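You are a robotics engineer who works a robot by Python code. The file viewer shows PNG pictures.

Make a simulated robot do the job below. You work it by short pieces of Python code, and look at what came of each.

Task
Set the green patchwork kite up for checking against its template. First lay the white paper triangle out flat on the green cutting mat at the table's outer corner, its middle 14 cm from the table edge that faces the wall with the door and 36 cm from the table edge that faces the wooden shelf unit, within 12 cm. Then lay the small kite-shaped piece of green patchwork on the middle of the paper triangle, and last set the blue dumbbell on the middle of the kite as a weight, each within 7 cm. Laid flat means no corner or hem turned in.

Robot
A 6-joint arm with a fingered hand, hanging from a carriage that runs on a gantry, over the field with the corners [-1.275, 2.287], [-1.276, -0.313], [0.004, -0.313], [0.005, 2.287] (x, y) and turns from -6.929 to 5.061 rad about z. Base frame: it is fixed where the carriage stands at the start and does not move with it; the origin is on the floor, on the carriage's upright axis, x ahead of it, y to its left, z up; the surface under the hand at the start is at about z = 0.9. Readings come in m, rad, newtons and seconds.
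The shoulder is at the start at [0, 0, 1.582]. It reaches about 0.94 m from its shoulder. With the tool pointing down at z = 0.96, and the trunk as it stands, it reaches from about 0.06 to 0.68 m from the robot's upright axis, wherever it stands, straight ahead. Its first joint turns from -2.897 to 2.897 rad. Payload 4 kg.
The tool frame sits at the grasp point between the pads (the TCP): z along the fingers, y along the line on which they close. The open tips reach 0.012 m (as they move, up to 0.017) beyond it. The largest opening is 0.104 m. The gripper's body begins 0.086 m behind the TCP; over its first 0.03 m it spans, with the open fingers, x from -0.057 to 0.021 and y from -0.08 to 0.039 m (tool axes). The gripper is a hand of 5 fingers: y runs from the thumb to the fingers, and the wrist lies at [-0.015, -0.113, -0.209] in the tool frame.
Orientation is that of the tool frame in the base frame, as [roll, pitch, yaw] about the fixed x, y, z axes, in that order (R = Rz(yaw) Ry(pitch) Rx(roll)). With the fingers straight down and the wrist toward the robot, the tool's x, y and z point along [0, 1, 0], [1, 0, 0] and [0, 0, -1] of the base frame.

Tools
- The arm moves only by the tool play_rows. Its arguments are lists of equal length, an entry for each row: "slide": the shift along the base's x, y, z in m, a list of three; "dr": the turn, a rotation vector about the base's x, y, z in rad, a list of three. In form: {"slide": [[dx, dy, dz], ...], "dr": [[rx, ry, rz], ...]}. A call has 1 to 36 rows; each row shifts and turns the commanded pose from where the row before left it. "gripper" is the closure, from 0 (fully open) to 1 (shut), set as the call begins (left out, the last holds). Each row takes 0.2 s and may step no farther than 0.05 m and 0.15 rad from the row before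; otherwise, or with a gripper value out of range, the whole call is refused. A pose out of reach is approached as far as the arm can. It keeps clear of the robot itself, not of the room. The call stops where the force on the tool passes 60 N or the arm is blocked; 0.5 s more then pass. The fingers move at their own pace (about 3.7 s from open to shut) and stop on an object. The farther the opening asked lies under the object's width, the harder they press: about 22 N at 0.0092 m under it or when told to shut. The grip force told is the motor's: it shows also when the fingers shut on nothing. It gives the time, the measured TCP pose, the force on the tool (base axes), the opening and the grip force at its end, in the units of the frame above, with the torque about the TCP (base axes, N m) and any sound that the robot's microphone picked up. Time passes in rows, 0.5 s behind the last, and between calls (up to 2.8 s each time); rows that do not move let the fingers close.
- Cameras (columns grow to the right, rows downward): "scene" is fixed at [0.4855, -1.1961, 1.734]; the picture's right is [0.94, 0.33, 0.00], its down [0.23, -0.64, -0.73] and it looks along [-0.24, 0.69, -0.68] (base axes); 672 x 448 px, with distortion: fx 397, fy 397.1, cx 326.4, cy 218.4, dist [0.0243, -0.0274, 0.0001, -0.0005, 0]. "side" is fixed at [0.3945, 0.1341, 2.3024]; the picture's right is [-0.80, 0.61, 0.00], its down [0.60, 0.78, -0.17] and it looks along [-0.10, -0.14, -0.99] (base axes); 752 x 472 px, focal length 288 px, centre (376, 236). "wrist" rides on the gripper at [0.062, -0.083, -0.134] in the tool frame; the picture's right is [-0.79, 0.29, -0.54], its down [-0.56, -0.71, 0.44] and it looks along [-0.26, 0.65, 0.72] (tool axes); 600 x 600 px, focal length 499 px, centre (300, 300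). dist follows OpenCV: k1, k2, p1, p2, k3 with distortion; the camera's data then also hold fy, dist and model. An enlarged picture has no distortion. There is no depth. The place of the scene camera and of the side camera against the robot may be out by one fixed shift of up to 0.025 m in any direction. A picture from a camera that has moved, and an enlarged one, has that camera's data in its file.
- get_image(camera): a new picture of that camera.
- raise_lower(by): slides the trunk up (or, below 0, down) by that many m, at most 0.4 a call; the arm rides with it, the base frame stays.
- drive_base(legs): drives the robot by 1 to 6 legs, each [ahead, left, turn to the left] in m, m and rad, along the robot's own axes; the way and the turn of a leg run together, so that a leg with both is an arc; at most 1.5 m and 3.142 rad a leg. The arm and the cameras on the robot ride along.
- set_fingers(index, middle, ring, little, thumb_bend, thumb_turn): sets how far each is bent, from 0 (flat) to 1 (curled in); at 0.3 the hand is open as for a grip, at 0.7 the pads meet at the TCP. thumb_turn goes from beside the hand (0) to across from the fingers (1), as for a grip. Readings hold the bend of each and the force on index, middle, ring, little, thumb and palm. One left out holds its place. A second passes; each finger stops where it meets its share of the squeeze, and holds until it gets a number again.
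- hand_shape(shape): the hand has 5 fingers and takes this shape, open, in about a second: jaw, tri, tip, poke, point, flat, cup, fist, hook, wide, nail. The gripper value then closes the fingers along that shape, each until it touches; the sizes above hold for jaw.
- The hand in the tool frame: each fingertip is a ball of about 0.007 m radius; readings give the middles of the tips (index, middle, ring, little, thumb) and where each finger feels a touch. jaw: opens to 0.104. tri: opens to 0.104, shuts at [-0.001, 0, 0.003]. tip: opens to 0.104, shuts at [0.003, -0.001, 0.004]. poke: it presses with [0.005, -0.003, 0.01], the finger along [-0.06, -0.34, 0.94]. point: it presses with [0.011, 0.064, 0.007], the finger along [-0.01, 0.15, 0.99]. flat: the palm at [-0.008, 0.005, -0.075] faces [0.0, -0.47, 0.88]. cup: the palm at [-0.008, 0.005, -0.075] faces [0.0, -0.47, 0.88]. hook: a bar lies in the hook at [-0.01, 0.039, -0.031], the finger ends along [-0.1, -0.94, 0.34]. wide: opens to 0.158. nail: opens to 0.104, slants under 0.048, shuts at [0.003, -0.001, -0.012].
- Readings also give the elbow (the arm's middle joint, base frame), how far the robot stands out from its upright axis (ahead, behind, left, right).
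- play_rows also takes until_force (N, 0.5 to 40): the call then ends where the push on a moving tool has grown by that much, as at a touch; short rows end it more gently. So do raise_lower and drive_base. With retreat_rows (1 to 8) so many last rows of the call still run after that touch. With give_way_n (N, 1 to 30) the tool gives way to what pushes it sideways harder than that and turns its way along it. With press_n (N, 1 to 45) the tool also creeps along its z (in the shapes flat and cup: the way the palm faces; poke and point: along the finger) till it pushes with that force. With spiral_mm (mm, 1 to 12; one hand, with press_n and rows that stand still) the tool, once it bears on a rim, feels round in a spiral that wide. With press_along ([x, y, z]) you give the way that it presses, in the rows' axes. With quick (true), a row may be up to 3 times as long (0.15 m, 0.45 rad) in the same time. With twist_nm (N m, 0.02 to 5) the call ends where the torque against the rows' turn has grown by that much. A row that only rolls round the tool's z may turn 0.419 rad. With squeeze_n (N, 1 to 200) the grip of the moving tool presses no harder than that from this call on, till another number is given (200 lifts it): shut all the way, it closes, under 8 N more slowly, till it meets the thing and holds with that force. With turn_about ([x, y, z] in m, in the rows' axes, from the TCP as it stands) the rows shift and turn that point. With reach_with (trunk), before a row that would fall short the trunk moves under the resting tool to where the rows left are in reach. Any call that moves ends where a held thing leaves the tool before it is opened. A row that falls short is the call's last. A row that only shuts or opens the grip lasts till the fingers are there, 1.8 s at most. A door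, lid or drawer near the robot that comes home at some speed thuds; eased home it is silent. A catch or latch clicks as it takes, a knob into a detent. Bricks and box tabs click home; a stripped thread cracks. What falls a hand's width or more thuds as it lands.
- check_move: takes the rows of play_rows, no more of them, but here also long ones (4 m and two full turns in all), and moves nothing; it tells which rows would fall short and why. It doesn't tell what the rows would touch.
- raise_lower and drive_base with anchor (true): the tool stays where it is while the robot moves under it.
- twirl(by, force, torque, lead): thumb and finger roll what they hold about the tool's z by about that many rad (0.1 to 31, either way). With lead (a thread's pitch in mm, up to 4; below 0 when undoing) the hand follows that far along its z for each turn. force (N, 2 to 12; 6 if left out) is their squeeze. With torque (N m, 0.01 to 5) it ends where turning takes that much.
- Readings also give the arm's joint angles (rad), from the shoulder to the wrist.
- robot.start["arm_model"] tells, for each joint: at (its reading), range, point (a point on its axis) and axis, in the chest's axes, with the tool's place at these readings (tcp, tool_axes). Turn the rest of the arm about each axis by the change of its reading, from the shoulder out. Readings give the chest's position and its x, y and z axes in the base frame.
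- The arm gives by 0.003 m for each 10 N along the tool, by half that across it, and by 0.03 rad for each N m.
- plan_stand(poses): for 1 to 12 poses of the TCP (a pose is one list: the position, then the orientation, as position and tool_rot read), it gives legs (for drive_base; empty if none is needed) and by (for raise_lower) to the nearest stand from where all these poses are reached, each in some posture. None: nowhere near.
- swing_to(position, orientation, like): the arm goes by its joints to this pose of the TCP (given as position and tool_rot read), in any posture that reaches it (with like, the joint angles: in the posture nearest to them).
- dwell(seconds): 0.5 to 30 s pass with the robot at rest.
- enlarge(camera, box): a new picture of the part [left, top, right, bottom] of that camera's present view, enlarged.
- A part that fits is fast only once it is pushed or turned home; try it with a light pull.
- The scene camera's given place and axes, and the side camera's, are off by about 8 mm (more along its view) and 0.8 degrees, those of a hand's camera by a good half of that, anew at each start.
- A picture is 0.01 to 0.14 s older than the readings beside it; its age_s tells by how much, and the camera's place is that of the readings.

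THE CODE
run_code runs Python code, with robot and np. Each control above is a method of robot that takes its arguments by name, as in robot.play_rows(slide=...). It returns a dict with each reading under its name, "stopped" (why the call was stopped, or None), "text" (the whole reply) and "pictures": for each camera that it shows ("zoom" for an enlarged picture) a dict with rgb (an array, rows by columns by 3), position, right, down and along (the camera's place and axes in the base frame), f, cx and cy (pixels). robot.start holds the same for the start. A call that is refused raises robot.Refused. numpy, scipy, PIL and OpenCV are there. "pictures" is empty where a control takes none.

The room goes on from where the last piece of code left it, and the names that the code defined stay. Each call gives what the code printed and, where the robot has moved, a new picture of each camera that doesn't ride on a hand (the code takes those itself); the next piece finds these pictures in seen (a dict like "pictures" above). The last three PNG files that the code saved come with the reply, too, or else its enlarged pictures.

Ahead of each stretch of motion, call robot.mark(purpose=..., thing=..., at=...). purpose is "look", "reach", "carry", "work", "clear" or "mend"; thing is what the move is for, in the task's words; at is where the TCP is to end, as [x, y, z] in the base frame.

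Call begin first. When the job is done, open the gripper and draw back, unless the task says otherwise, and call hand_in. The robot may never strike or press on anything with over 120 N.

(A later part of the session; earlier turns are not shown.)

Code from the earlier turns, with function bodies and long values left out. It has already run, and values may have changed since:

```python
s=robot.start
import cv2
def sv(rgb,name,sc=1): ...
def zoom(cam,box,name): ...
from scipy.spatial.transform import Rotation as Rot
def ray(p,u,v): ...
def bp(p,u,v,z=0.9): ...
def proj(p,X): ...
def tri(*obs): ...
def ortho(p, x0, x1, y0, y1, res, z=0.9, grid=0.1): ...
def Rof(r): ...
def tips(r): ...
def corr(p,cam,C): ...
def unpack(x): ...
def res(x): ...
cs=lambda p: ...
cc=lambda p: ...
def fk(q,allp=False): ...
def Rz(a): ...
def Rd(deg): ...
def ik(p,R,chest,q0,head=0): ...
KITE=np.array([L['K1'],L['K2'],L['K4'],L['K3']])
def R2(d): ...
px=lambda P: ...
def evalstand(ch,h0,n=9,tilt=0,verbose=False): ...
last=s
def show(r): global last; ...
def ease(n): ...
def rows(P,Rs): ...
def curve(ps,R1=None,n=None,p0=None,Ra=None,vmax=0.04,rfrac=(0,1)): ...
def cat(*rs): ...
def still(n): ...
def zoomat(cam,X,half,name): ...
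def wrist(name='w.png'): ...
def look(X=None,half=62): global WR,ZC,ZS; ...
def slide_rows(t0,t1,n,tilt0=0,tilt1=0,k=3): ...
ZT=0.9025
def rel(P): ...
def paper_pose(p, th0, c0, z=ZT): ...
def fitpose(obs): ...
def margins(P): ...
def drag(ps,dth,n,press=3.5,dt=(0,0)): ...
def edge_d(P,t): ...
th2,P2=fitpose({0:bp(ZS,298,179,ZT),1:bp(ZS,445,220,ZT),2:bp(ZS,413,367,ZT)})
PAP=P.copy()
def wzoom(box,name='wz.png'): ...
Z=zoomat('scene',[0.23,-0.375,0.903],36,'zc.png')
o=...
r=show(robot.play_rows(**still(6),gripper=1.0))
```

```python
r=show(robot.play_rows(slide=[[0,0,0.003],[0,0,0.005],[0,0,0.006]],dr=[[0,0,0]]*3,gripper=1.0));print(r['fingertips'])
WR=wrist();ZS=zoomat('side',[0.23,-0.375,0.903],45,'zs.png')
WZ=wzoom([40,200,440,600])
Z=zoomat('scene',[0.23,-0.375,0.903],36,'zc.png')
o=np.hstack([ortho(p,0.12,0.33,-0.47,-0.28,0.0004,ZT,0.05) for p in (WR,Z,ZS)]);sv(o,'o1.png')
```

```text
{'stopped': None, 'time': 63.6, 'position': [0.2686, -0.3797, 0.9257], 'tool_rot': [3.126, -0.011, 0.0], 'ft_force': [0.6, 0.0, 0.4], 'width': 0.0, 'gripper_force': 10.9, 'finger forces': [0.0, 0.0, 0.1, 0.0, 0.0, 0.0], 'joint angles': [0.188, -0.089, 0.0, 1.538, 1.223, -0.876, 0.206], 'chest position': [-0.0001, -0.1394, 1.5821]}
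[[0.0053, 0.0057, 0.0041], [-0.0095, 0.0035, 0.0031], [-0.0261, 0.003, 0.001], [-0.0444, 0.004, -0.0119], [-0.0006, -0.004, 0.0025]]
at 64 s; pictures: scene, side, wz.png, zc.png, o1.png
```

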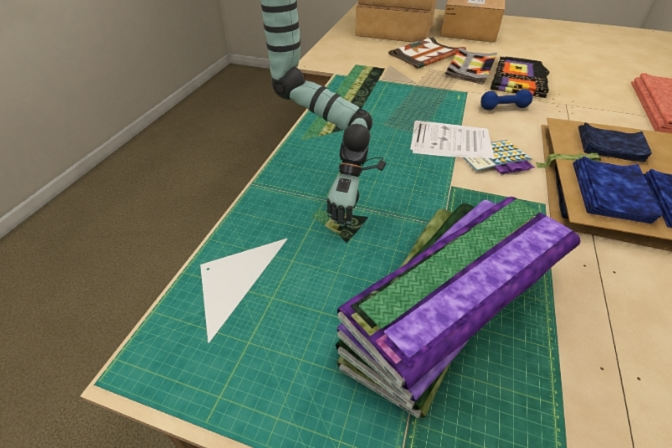

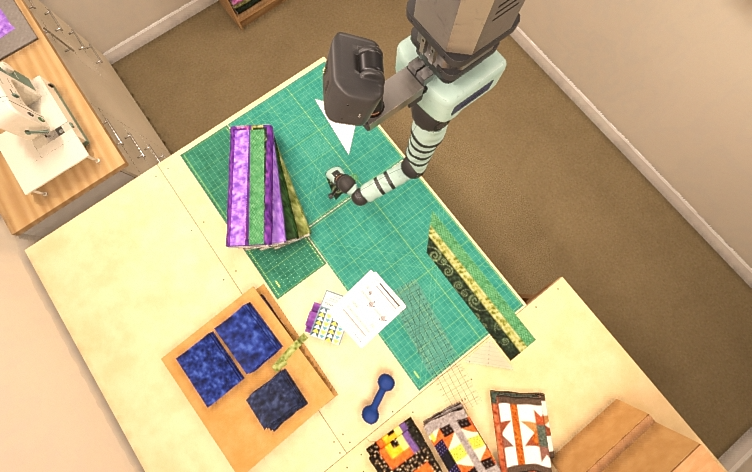

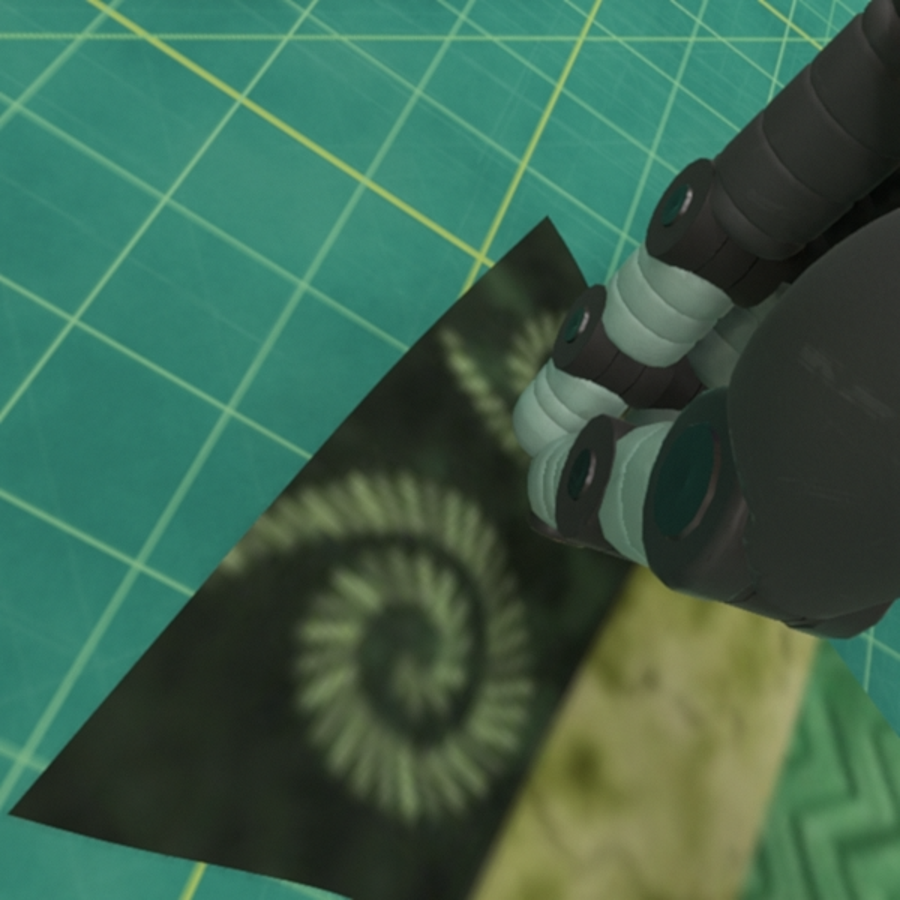

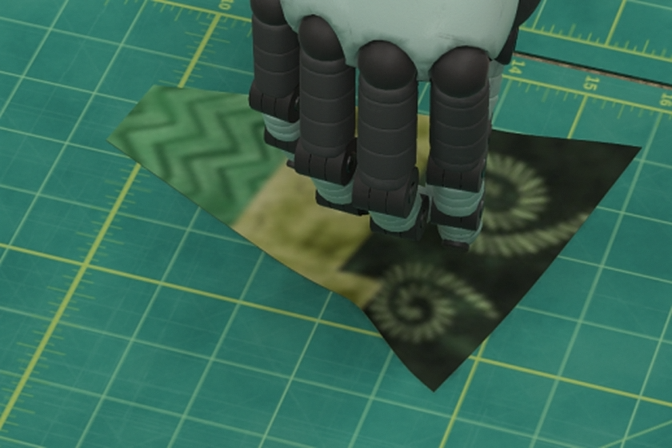

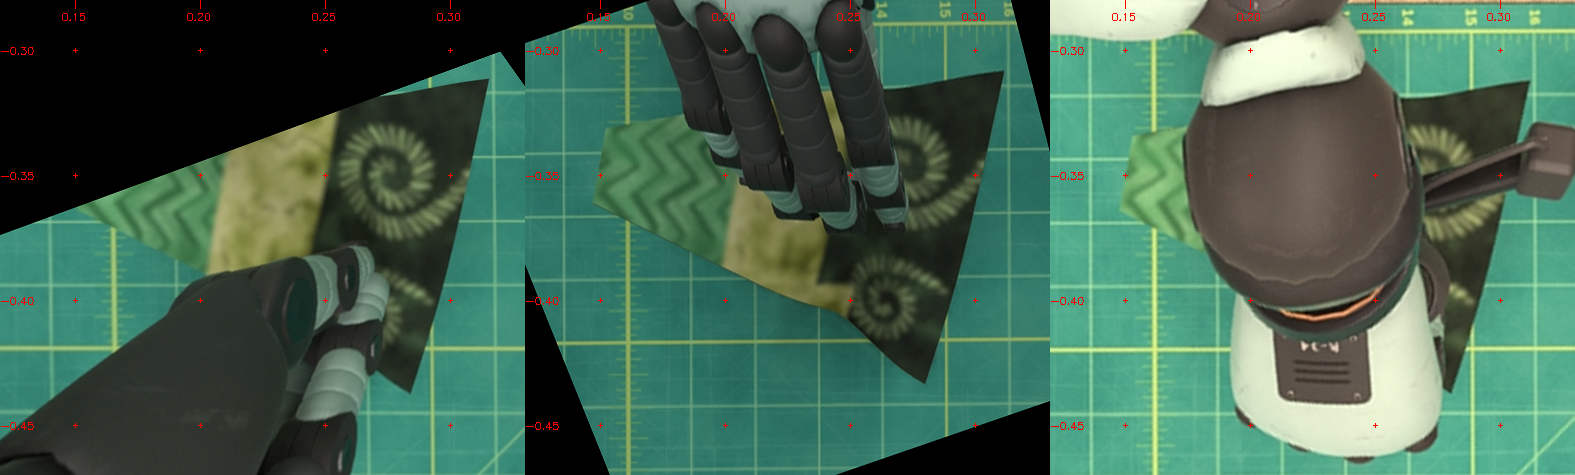

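```python
GK=np.array([0.272,-0.369])
robot.mark(purpose='mend',thing='green patchwork kite',at=[*GK.tolist(),0.914])
Rk=Rd(-97)@Rot.from_rotvec([-0.010,0,0]).as_matrix()
rr=curve([[*GK,0.918]],Rk,n=7)
r=show(robot.play_rows(**rr,gripper=0.52))
r=show(robot.play_rows(**still(4),press_n=4.5));print(r['moment'],r['fingertips'])
robot.mark(purpose='carry',thing='green patchwork kite',at=[0.085,-0.648,0.914])
drag([[0.262,-0.47]],3,7,press=4.5);look(np.array(last['position'])+[-0.05,0,0],62)
```

```text
{'stopped': None, 'time': 66.1, 'position': [0.2726, -0.3683, 0.9187], 'tool_rot': [3.135, -0.001, -0.122], 'ft_force': [1.1, -0.4, -0.8], 'width': 0.0504, 'gripper_force': 0.0, 'finger forces': [0.1, 0.0, 0.0, 0.0, 0.0, 0.0], 'joint angles': [0.131, -0.019, 0.0, 1.436, 1.363, -0.902, 0.253], 'chest position': [-0.0001, -0.1394, 1.5822]}
{'stopped': None, 'time': 67.1, 'position': [0.2717, -0.3692, 0.9125], 'tool_rot': [3.136, -0.001, -0.126], 'ft_force': [-0.4, -0.2, 4.8], 'width': 0.05, 'gripper_force': 0.0, 'finger forces': [0.1, 0.1, 0.1, 0.1, 0.0, 0.0], 'joint angles': [0.133, -0.019, 0.0, 1.415, 1.337, -0.895, 0.284], 'chest position': [-0.0, -0.1395, 1.5823]}
[0.0, 0.02, 0.01] [[0.0078, 0.0322, 0.0038], [-0.0097, 0.0323, 0.0039], [-0.0292, 0.0319, 0.0007], [-0.05, 0.0327, -0.0123], [0.0001, -0.0325, 0.0032]]
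{'stopped': None, 'time': 69.0, 'position': [0.2643, -0.4694, 0.9139], 'tool_rot': [3.137, -0.003, -0.077], 'ft_force': [0.9, 2.6, 4.9], 'width': 0.0556, 'gripper_force': 0.0, 'finger forces': [0.0, 0.0, 0.0, 0.0, 0.0, 0.0], 'joint angles': [0.503, 0.026, 0.0, 1.381, 0.969, -0.838, 0.229], 'chest position': [0.0001, -0.1393, 1.5822]}
[0.14, 0.0, -0.06] None [[0.0075, 0.0327, 0.0038], [-0.0094, 0.0333, 0.0038], [-0.0294, 0.0321, 0.0007], [-0.05, 0.0327, -0.0123], [-0.0003, -0.0388, 0.0024]]
at 69 s; pictures: scene, side, zs.png, zc.png, w.png
```

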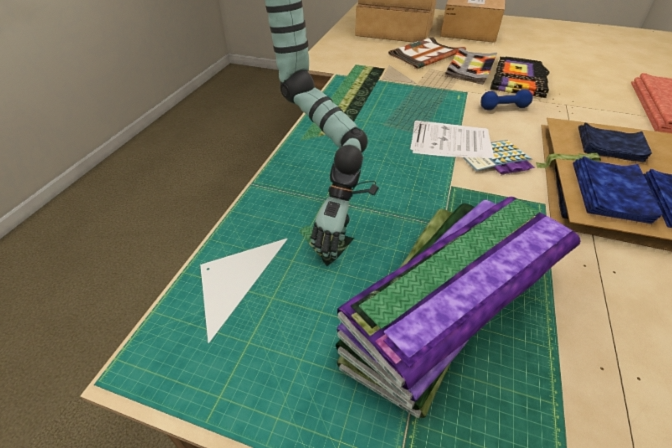

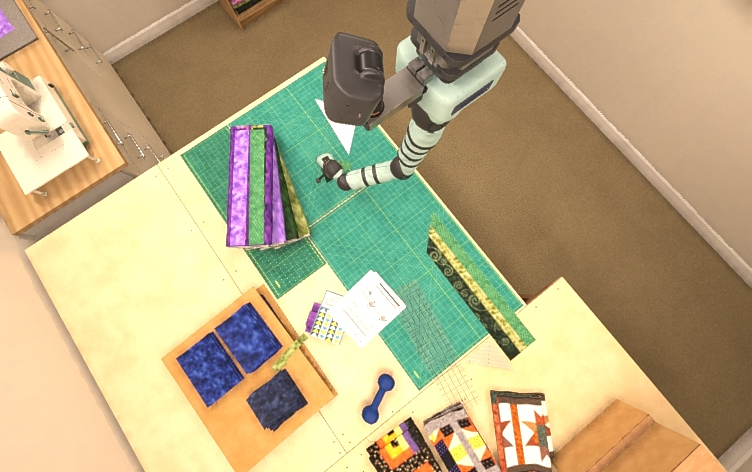

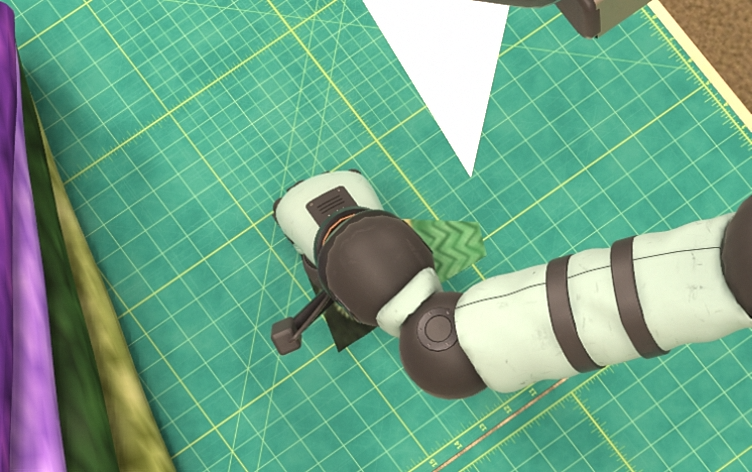

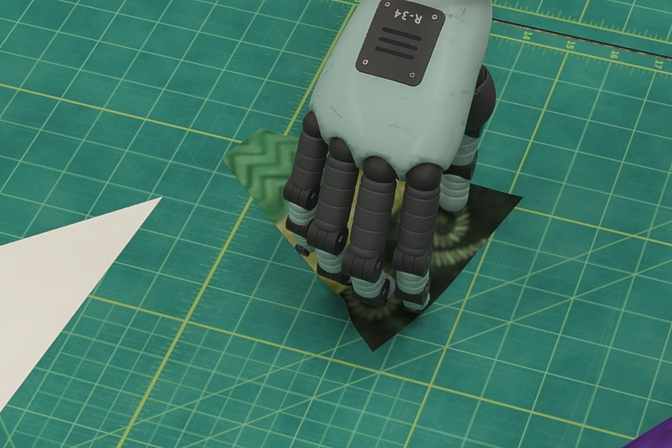

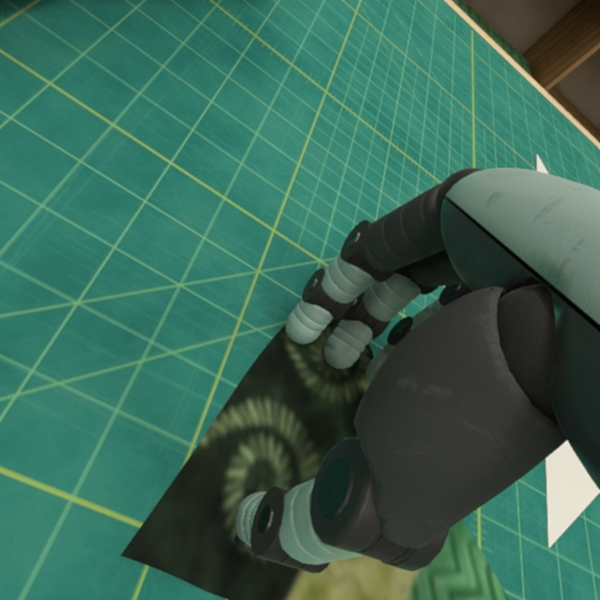

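```python
KP=np.array([bp(ZC,u,v,ZT)[:2] for u,v in((523,197),(372,352),(222,160),(258,129))]);print(KP,np.degrees(np.arctan2(*(KP[:2].mean(0)-KP[2:].mean(0))[::-1])),tips(last)[:,:2])
drag([[0.262,-0.57]],22,10,press=6,dt=(0.010,0.01));look(np.array(last['position'])+[-0.05,0,0],70)
```

```text
[[ 0.2958 -0.4073]
 [ 0.2554 -0.5326]
 [ 0.1362 -0.4333]
 [ 0.1457 -0.4049]] -20.66727111480863 [[ 0.2693 -0.5026]
 [ 0.2524 -0.5019]
 [ 0.2325 -0.4991]
 [ 0.2119 -0.4981]
 [ 0.267  -0.4307]]
{'stopped': None, 'time': 71.5, 'position': [0.2609, -0.5704, 0.9139], 'tool_rot': [3.141, -0.007, 0.311], 'ft_force': [-0.5, 0.1, 4.0], 'width': 0.0483, 'gripper_force': 0.0, 'finger forces': [0.0, 0.0, 0.0, 0.0, 0.0, 0.0], 'joint angles': [0.951, 0.105, 0.0, 1.304, 0.251, -0.768, 0.077], 'chest position': [-0.0, -0.1394, 1.5822]}
[-0.05, -0.01, -0.01] None [[0.008, 0.0318, 0.0041], [-0.0101, 0.0318, 0.0039], [-0.0294, 0.0321, 0.0007], [-0.05, 0.0327, -0.0123], [-0.0006, -0.0331, 0.0033]]
at 72 s; pictures: scene, side, zs.png, zc.png, w.png
```

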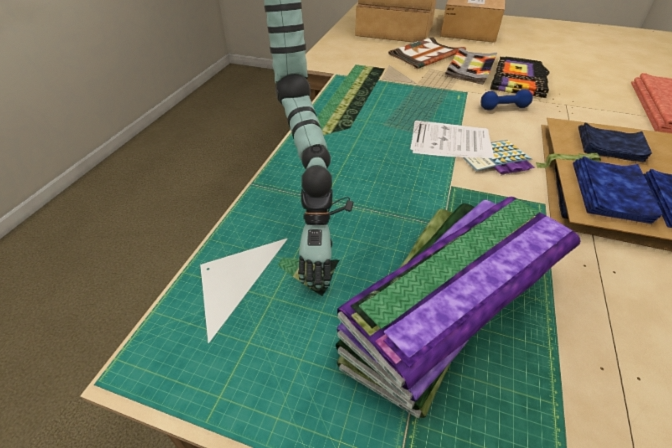

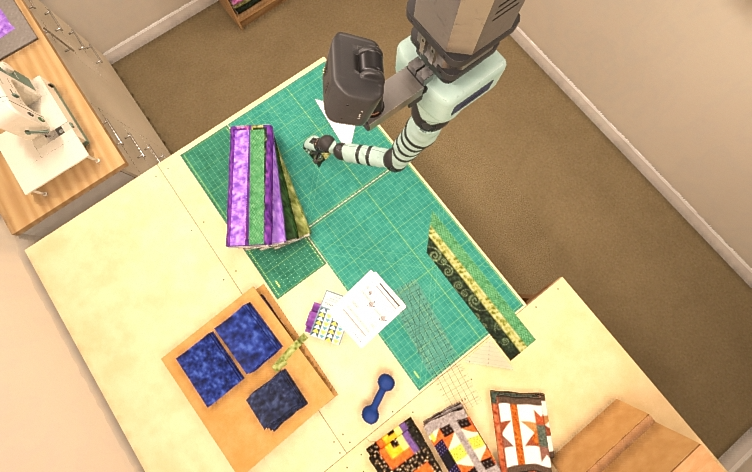

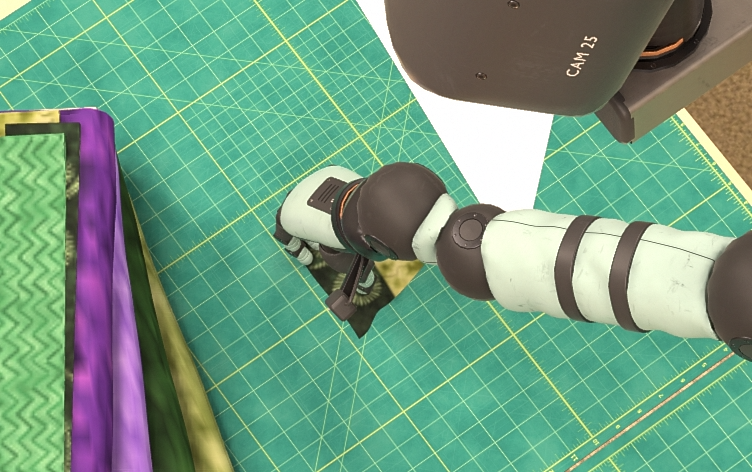

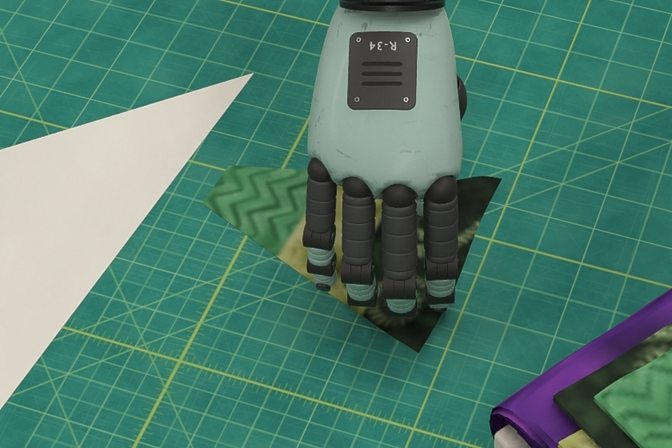

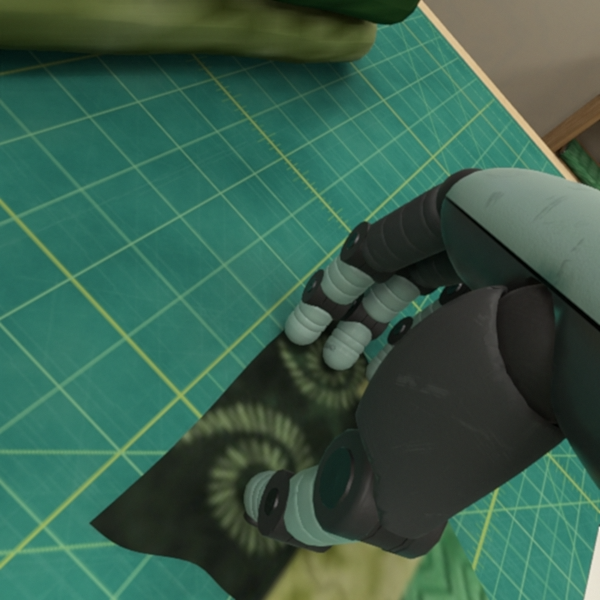

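```python
KP=np.array([bp(ZC,u,v,ZT)[:2] for u,v in((502,178),(419,352),(204,201),(230,166))]);print(KP,np.degrees(np.arctan2(*(KP[:2].mean(0)-KP[2:].mean(0))[::-1])),tips(last)[:,:2])
o=np.hstack([ortho(p,0.09,0.32,-0.67,-0.47,0.00045,ZT,0.05) for p in (WR,ZC,ZS)]);sv(o,'o1.png')
for p in ([0.24,-0.66,0.913],[0.1,-0.65,0.913]):print(ik(p,Rof(last),np.array(last['chest position']),last['joint angles']))
```

```text
[[ 0.2807 -0.4991]
 [ 0.2763 -0.6254]
 [ 0.1296 -0.569 ]
 [ 0.1328 -0.5407]] -2.8897004505896478 [[ 0.2783 -0.5982]
 [ 0.261  -0.6038]
 [ 0.2427 -0.61  ]
 [ 0.2232 -0.6169]
 [ 0.2502 -0.5391]]
(array([ 1.1284,  0.3192,  0.    ,  1.006 ,  0.0945, -0.6803,  0.0498]), np.float64(2.4369817538791955e-13), np.float64(0.9711151041501969))
(array([ 1.4861,  0.1682,  0.    ,  1.2187, -0.1923, -0.7446, -0.0464]), np.float64(1.0394829189347733e-09), np.float64(1.183747805450258))
at 72 s; pictures: o1.png
```

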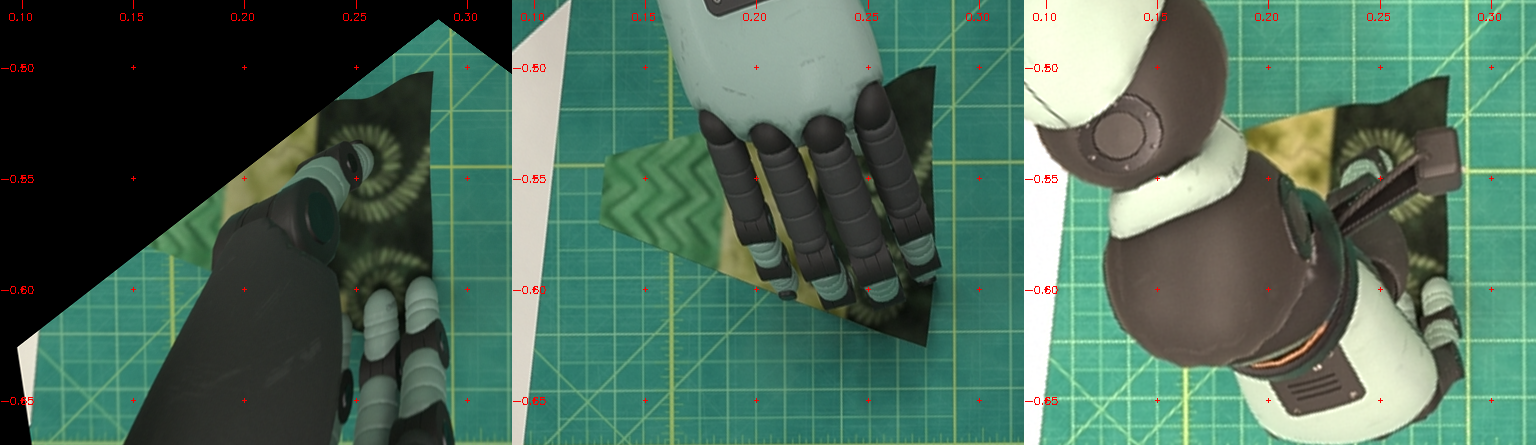

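```python
drag([[0.255,-0.635],[0.240,-0.660],[0.214,-0.663]],0,13,press=3.5);look([0.1,-0.65,0.903],60)
```

```text
{'stopped': None, 'time': 74.7, 'position': [0.2139, -0.6642, 0.9134], 'tool_rot': [3.137, -0.009, 0.313], 'ft_force': [1.8, 0.4, 3.5], 'width': 0.0502, 'gripper_force': 0.0, 'finger forces': [0.0, 0.1, 0.0, 0.1, 0.0, 0.1], 'joint angles': [1.194, 0.288, 0.0, 1.056, 0.044, -0.695, 0.028], 'chest position': [0.0001, -0.1396, 1.5822]}
[-0.11, -0.02, 0.02] None [[0.008, 0.0318, 0.0041], [-0.0103, 0.033, 0.0043], [-0.0294, 0.0321, 0.0007], [-0.05, 0.0327, -0.0123], [0.0002, -0.0321, 0.0033]]
at 75 s; pictures: scene, side, zs.png, zc.png, w.png
```

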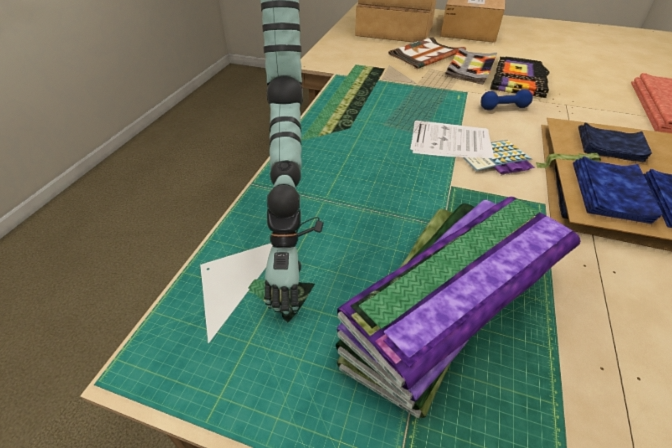

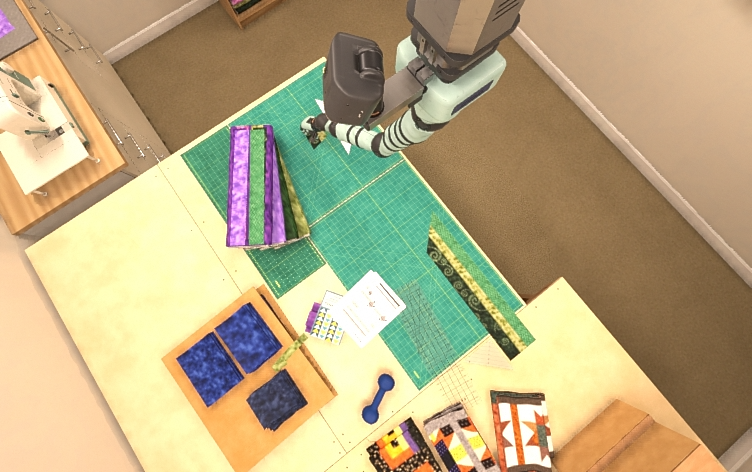

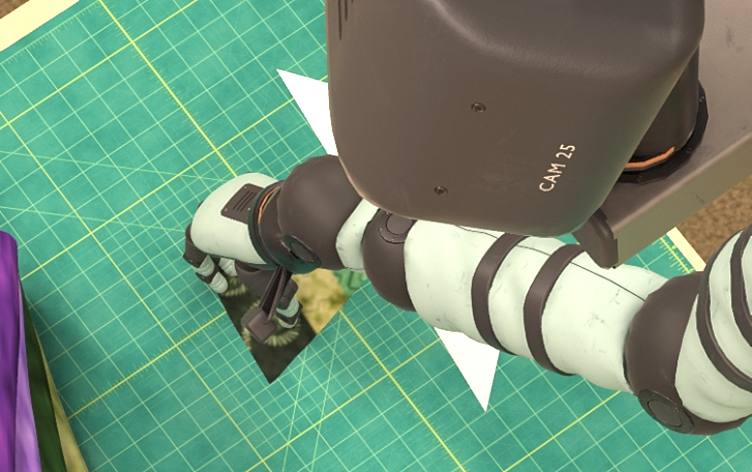

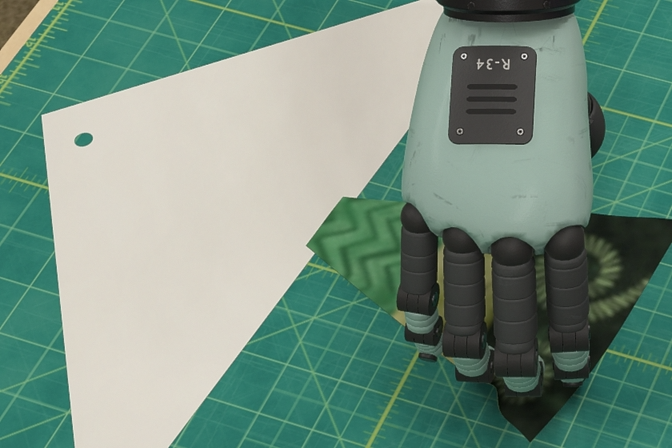

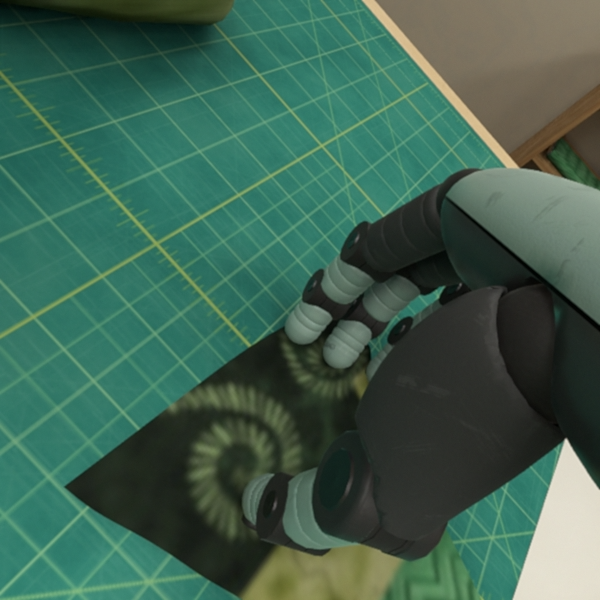

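```python
print(bp(ZC,42,114,ZT),PAP[1],[bp(ZC,u,v,ZT)[:2] for u,v in((306,245),(344,197),(530,442))],bp(ZS,277,69,ZT),bp(ZS,486,411,ZT),P2)
drag([[0.184,-0.667]],3,6,press=4,dt=(-0.006,0));look([0.09,-0.65,0.903],66)
```

```text
[-0.0647 -0.6345  0.9025] [-0.0654 -0.634 ] [array([ 0.0898, -0.6624]), array([ 0.0937, -0.6323]), array([ 0.2253, -0.7228])] [ 0.0785 -0.8321  0.9025] [ 0.1169 -0.4717  0.9025] [[ 0.0795 -0.8302]
 [-0.0643 -0.6367]
 [ 0.1171 -0.4718]]
{'stopped': None, 'time': 76.4, 'position': [0.1844, -0.6667, 0.9152], 'tool_rot': [3.134, -0.009, 0.365], 'ft_force': [1.6, -0.1, 2.8], 'width': 0.0499, 'gripper_force': 0.1, 'finger forces': [0.0, 0.0, 0.0, 0.1, 0.0, 0.0], 'joint angles': [1.295, 0.265, 0.0, 1.087, -0.077, -0.702, -0.014], 'chest position': [0.0001, -0.1395, 1.5821]}
[-0.06, -0.04, 0.08] None [[0.008, 0.0318, 0.0041], [-0.0097, 0.0319, 0.004], [-0.0294, 0.0321, 0.0007], [-0.05, 0.0327, -0.0123], [0.0004, -0.0334, 0.0021]]
at 76 s; pictures: scene, side, zs.png, zc.png, w.png
```

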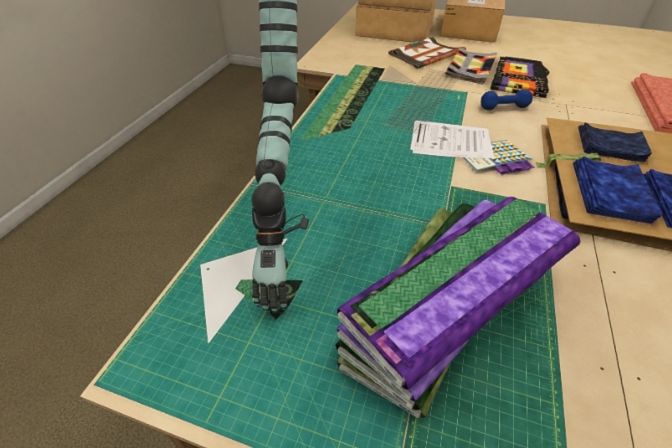

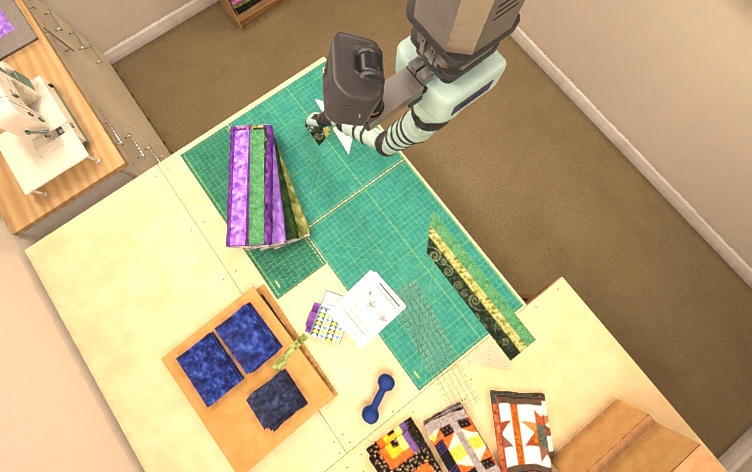

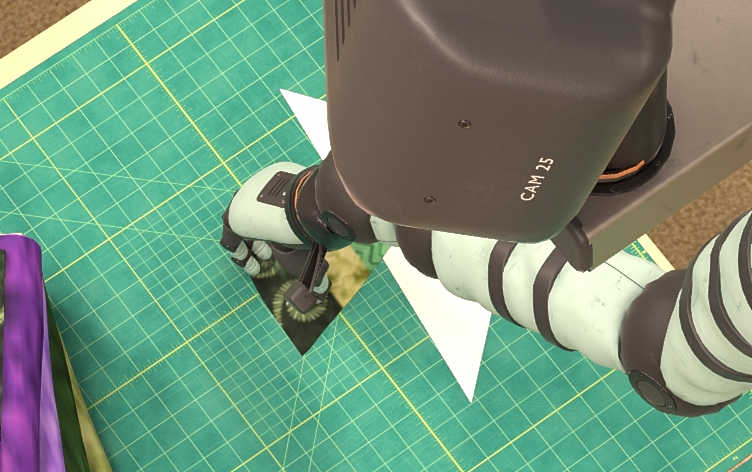

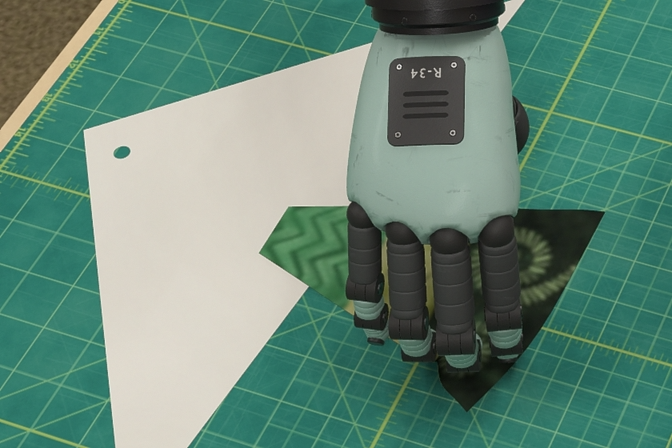

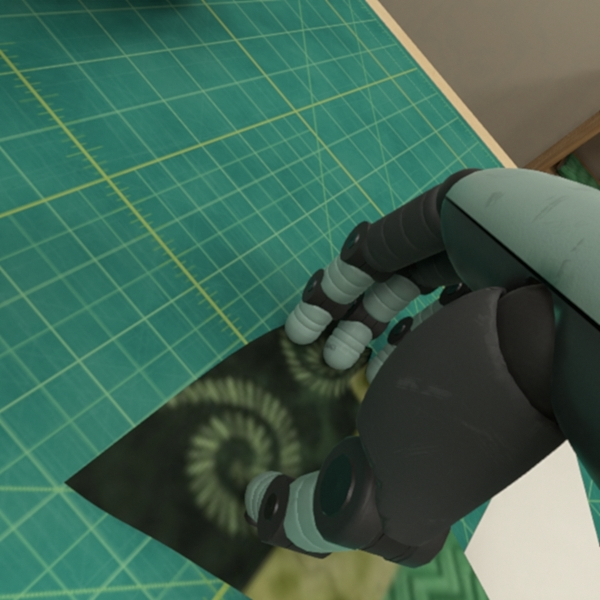

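```python
KP=np.array([bp(ZC,u,v,ZT)[:2] for u,v in((605,211),(467,412),(258,253),(289,206))]);print(bp(ZC,84,129,ZT),KP)
drag([[0.120,-0.663]],1,9,press=3.5,dt=(-0.004,0));look([0.06,-0.65,0.903],70)
```

```text
[-0.0648 -0.6345  0.9025] [[ 0.213  -0.5955]
 [ 0.1956 -0.7246]
 [ 0.0603 -0.6758]
 [ 0.0609 -0.6447]]
{'stopped': None, 'time': 78.7, 'position': [0.1185, -0.6617, 0.9145], 'tool_rot': [3.139, -0.011, 0.377], 'ft_force': [0.9, 0.0, 2.6], 'width': 0.0502, 'gripper_force': 0.1, 'finger forces': [0.0, 0.1, 0.0, 0.1, 0.0, 0.1], 'joint angles': [1.47, 0.218, 0.0, 1.155, -0.232, -0.731, -0.059], 'chest position': [0.0001, -0.1396, 1.5822]}
[-0.02, -0.02, 0.01] None [[0.008, 0.0318, 0.0041], [-0.0097, 0.0319, 0.004], [-0.0294, 0.0321, 0.0007], [-0.05, 0.0327, -0.0123], [-0.0001, -0.033, 0.0028]]
at 79 s; pictures: scene, side, zs.png, zc.png, w.png
```

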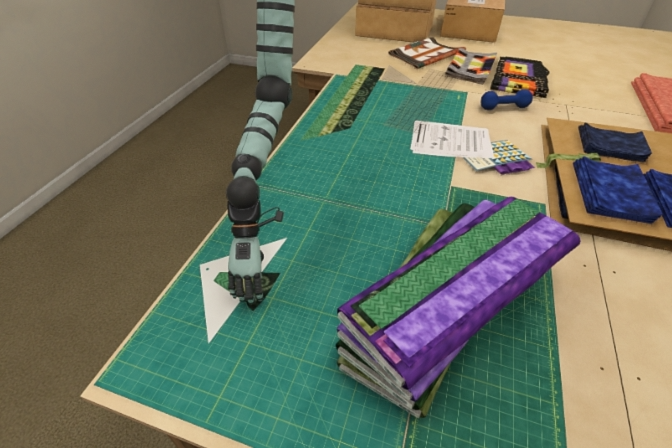

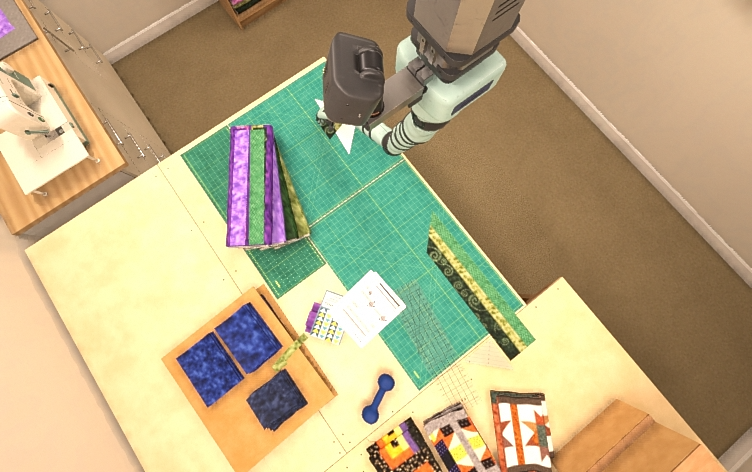

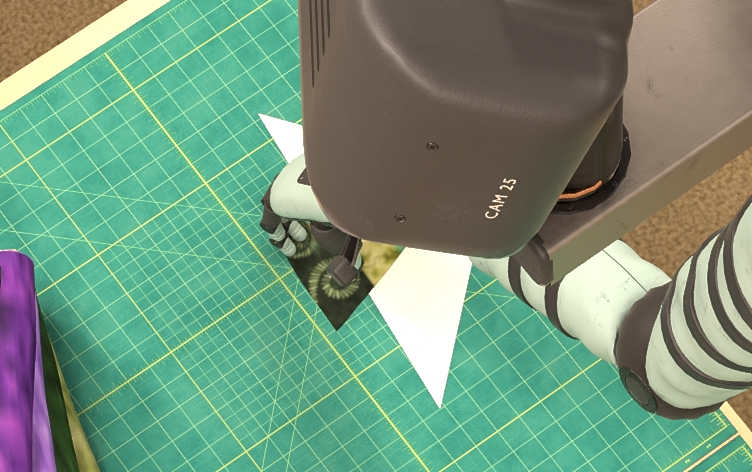

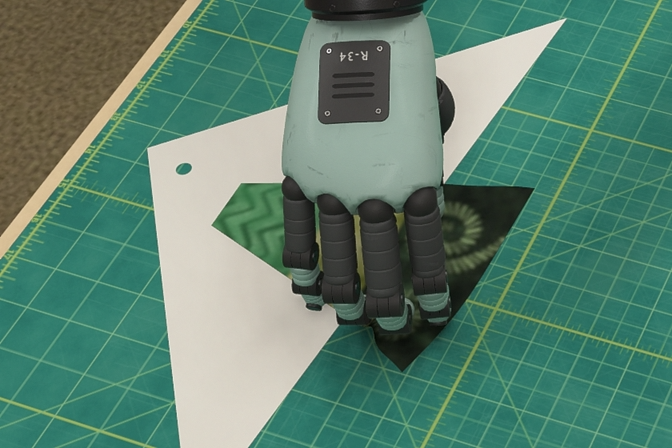

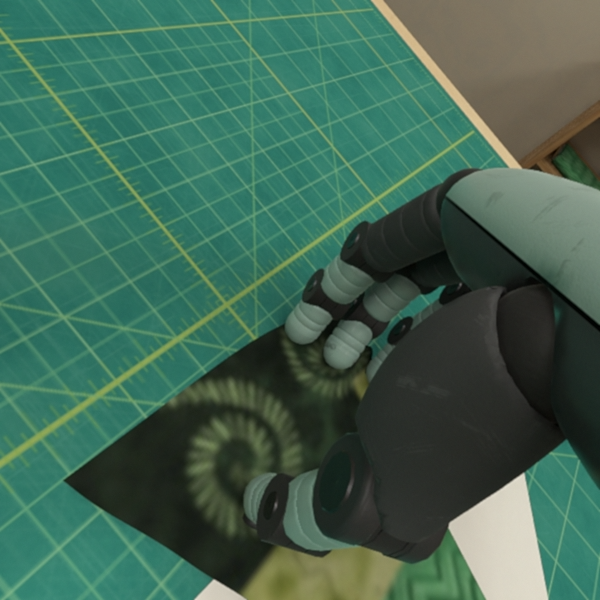

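```python
def cen(P):
    x,y=P[:,0],P[:,1];c=x*np.roll(y,-1)-np.roll(x,-1)*y;A=c.sum()/2
    return np.array([((x+np.roll(x,-1))*c).sum(),((y+np.roll(y,-1))*c).sum()])/(6*A),abs(A)
KP=np.array([bp(ZC,u,v,ZT)[:2] for u,v in((535,188),(402,372),(211,225),(241,183))]);print(bp(ZC,147,148,ZT),bp(ZC,567,17,ZT),KP,cen(KP),cen(KITE))
drag([[0.096,-0.656]],0,5,press=2.5);look([0.05,-0.65,0.903],80)
```

```text
[-0.0659 -0.6362  0.9025] [ 0.1141 -0.4675  0.9025] [[ 0.1487 -0.592 ]
 [ 0.1337 -0.7207]
 [-0.0043 -0.6714]
 [-0.0039 -0.641 ]] (array([ 0.0835, -0.6561]), np.float64(0.0115700216095184)) (array([ 0.2399, -0.362 ]), np.float64(0.01238814064825285))
{'stopped': None, 'time': 80.2, 'position': [0.0975, -0.6558, 0.9131], 'tool_rot': [3.137, -0.01, 0.379], 'ft_force': [1.0, 0.3, 1.8], 'width': 0.0506, 'gripper_force': 0.0, 'finger forces': [0.0, 0.0, 0.1, 0.1, 0.0, 0.0], 'joint angles': [1.532, 0.192, 0.0, 1.189, -0.286, -0.74, -0.073], 'chest position': [0.0001, -0.1396, 1.5822]}
[0.03, 0.02, -0.01] None [[0.008, 0.0318, 0.0041], [-0.0097, 0.0319, 0.004], [-0.0294, 0.0321, 0.0007], [-0.05, 0.0327, -0.0123], [-0.0001, -0.033, 0.0028]]
at 80 s; pictures: scene, side, zs.png, zc.png, w.png
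```

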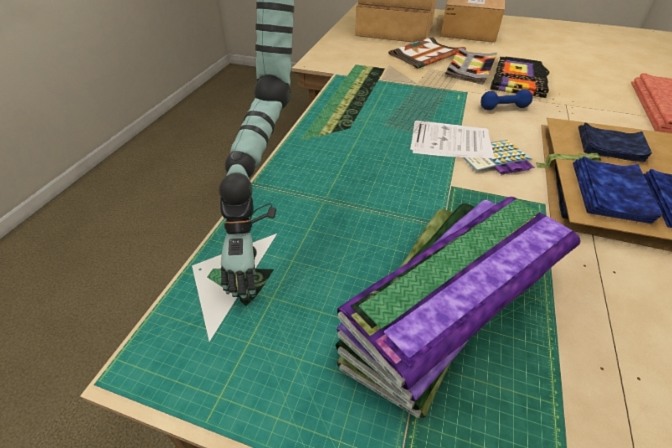

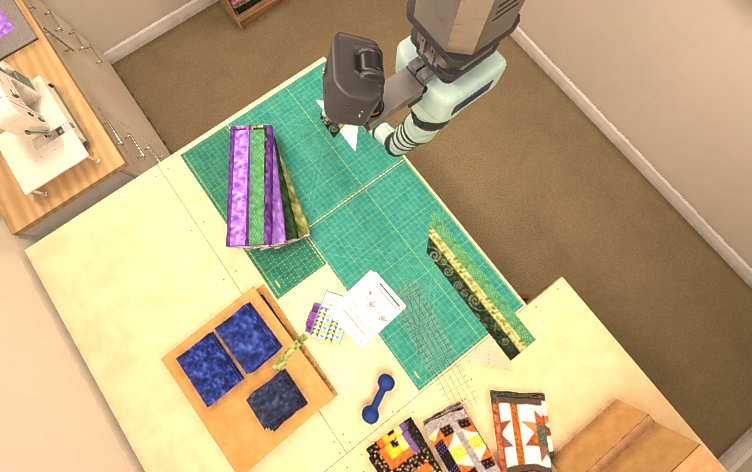

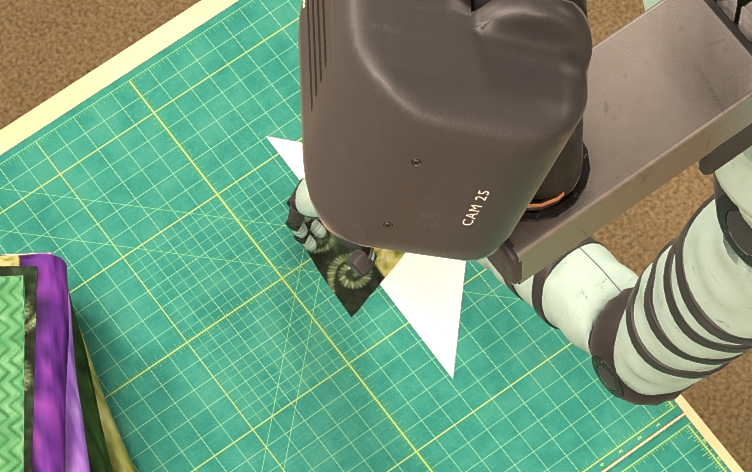

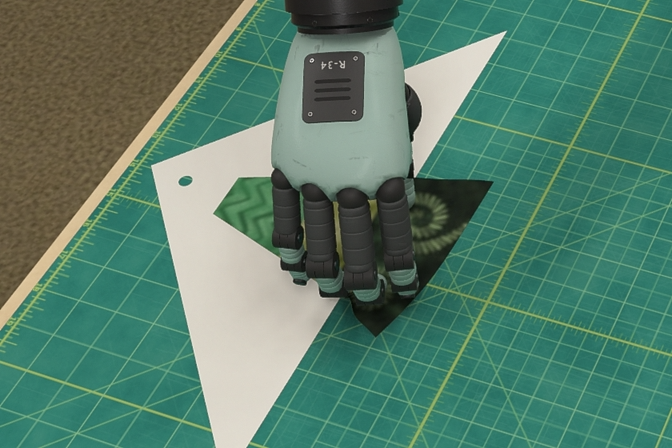

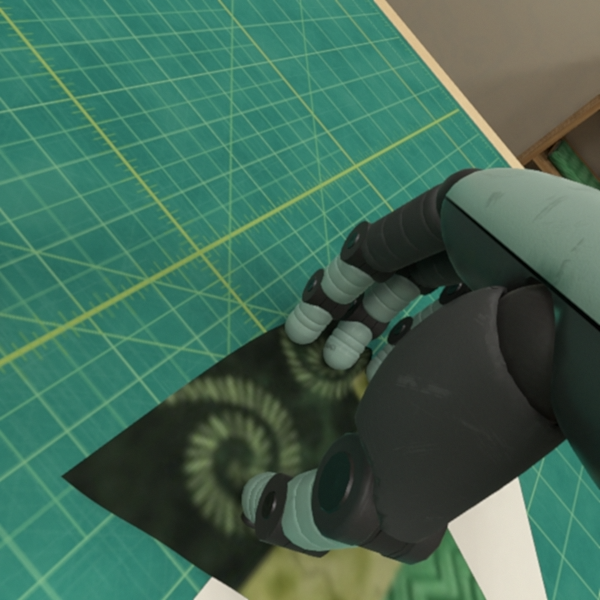

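```python
th,PAP=fitpose({1:bp(ZC,151,166,ZT),2:bp(ZC,507,31,ZT)});print(th,PAP,PAP.mean(0),bp(ZS,266,136,ZT))
KP=np.array([bp(ZC,u,v,ZT)[:2] for u,v in((494,181),(376,337),(213,213),(239,177))]);print(KP,cen(KP))
ims=[ortho(p,-0.1,0.16,-0.76,-0.53,0.0005,ZT,0.05) for p in (WR,ZC,ZS)]
G2=np.array([0.056,-0.632]);H2=-20
T=(np.array(s['fingertips'])@Rd(H2).T)[:,:2]+G2;print(T)
for im in ims:
    for t in T: cv2.circle(im,(int((t[0]+0.1)/0.0005),int((-0.53-t[1])/0.0005)),8,(255,0,255),2)
sv(np.hstack(ims),'o1.png')
print(ik([*G2,0.93],Rd(H2),np.array(last['chest position']),last['joint angles']))
```

```text
90.66548580420344 [[ 0.0798 -0.823 ]
 [-0.0833 -0.6455]
 [ 0.0799 -0.4626]] [ 0.0255 -0.6437] [ 0.0782 -0.8274  0.9025]
[[ 0.1273 -0.5861]
 [ 0.1114 -0.7142]
 [-0.0262 -0.6659]
 [-0.0261 -0.6356]] (array([ 0.0615, -0.6501]), np.float64(0.011524835953554378))
[[ 0.1141 -0.6414]
 [ 0.1081 -0.6612]
 [ 0.1003 -0.6809]
 [ 0.0892 -0.7021]
 [ 0.001  -0.6124]]
(array([ 1.8369,  0.4987,  0.    ,  0.7271, -1.0846, -0.8252, -0.5199]), np.float64(3.996384155188415e-12), np.float64(0.3815162036129829))
at 80 s; pictures: o1.png
```

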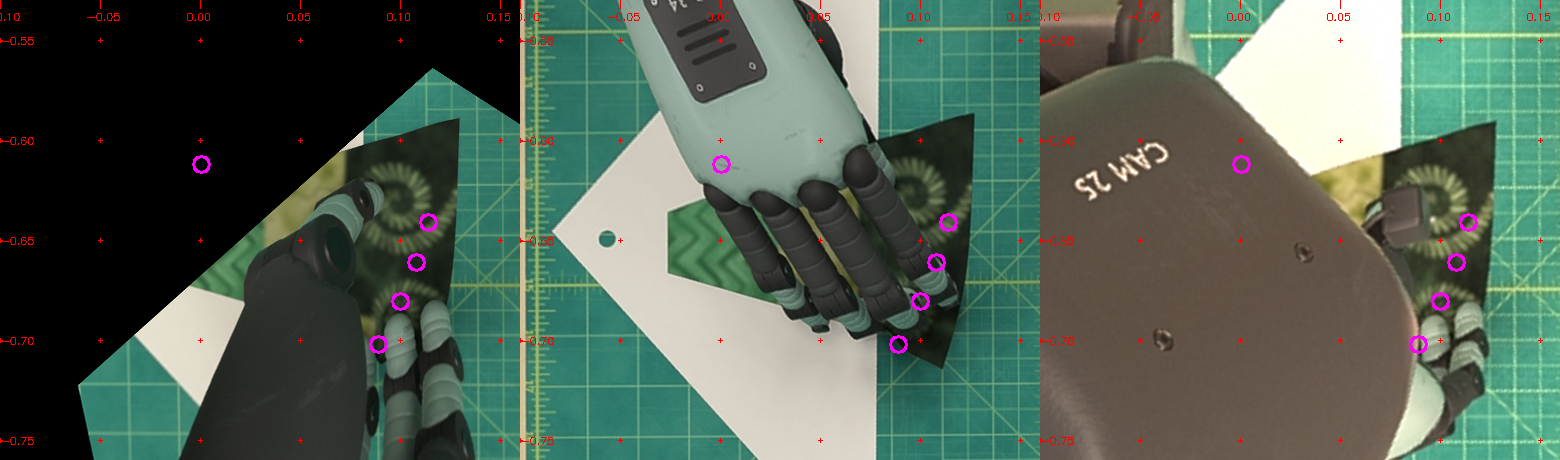

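```python
G2=np.array([0.059,-0.622]);H2=-22
robot.mark(purpose='mend',thing='green patchwork kite',at=[*G2.tolist(),0.913])
p=np.array(last['position']);R1=Rd(H2)@Rot.from_rotvec([-0.016,0,0]).as_matrix()
rr=cat(dict(slide=[[0,0,0.007]],dr=[[0,0,0]]),curve([[0.078,-0.639,0.926],[*G2,0.919]],R1,n=10,p0=p+[0,0,0.007]))
c=robot.check_move(**rr)['text'];assert c.startswith('every'),c
r=show(robot.play_rows(slide=[[0,0,0.007]],dr=[[0,0,0]]))
r=show(robot.play_rows(slide=rr['slide'][1:],dr=rr['dr'][1:],gripper=0.0))
r=show(robot.play_rows(**still(5),press_n=4.5));print(r['moment'],r['fingertips'],tips(r));look([0.05,-0.65,0.903],80)
```

```text
{'stopped': None, 'time': 80.8, 'position': [0.0955, -0.6534, 0.9204], 'tool_rot': [3.137, -0.01, 0.379], 'ft_force': [1.1, -0.1, 0.2], 'width': 0.0496, 'gripper_force': 0.1, 'finger forces': [0.0, 0.1, 0.1, 0.1, 0.0, 0.0], 'joint angles': [1.534, 0.183, 0.0, 1.222, -0.293, -0.764, -0.063], 'chest position': [-0.0001, -0.1394, 1.5821]}
{'stopped': None, 'time': 83.3, 'position': [0.0592, -0.6233, 0.9184], 'tool_rot': [3.118, 0.002, 1.191], 'ft_force': [0.6, 0.5, 0.0], 'width': 0.0976, 'gripper_force': 0.1, 'finger forces': [0.0, 0.0, 0.0, 0.1, 0.0, 0.0], 'joint angles': [1.845, 0.454, 0.0, 0.759, -1.068, -0.792, -0.522], 'chest position': [-0.0001, -0.1395, 1.5822]}
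{'stopped': None, 'time': 84.5, 'position': [0.0595, -0.6232, 0.912], 'tool_rot': [3.12, 0.001, 1.19], 'ft_force': [-0.1, 1.4, 3.5], 'width': 0.0977, 'gripper_force': 0.0, 'finger forces': [0.1, 0.0, 0.0, 0.1, 0.1, 0.0], 'joint angles': [1.841, 0.461, 0.0, 0.723, -1.038, -0.777, -0.557], 'chest position': [-0.0, -0.1395, 1.5823]}
[0.04, 0.07, -0.02] [[0.0113, 0.0578, 0.0044], [-0.0103, 0.0591, 0.0043], [-0.0307, 0.0593, 0.0], [-0.0547, 0.0558, -0.0183], [-0.0003, -0.0599, 0.0017]] [[ 0.1174 -0.6342  0.9088]
 [ 0.1106 -0.6548  0.909 ]
 [ 0.1031 -0.6737  0.9133]
 [ 0.0906 -0.6946  0.9316]
 [ 0.0038 -0.6012  0.909 ]]
at 85 s; pictures: scene, side, zs.png, zc.png, w.png
```

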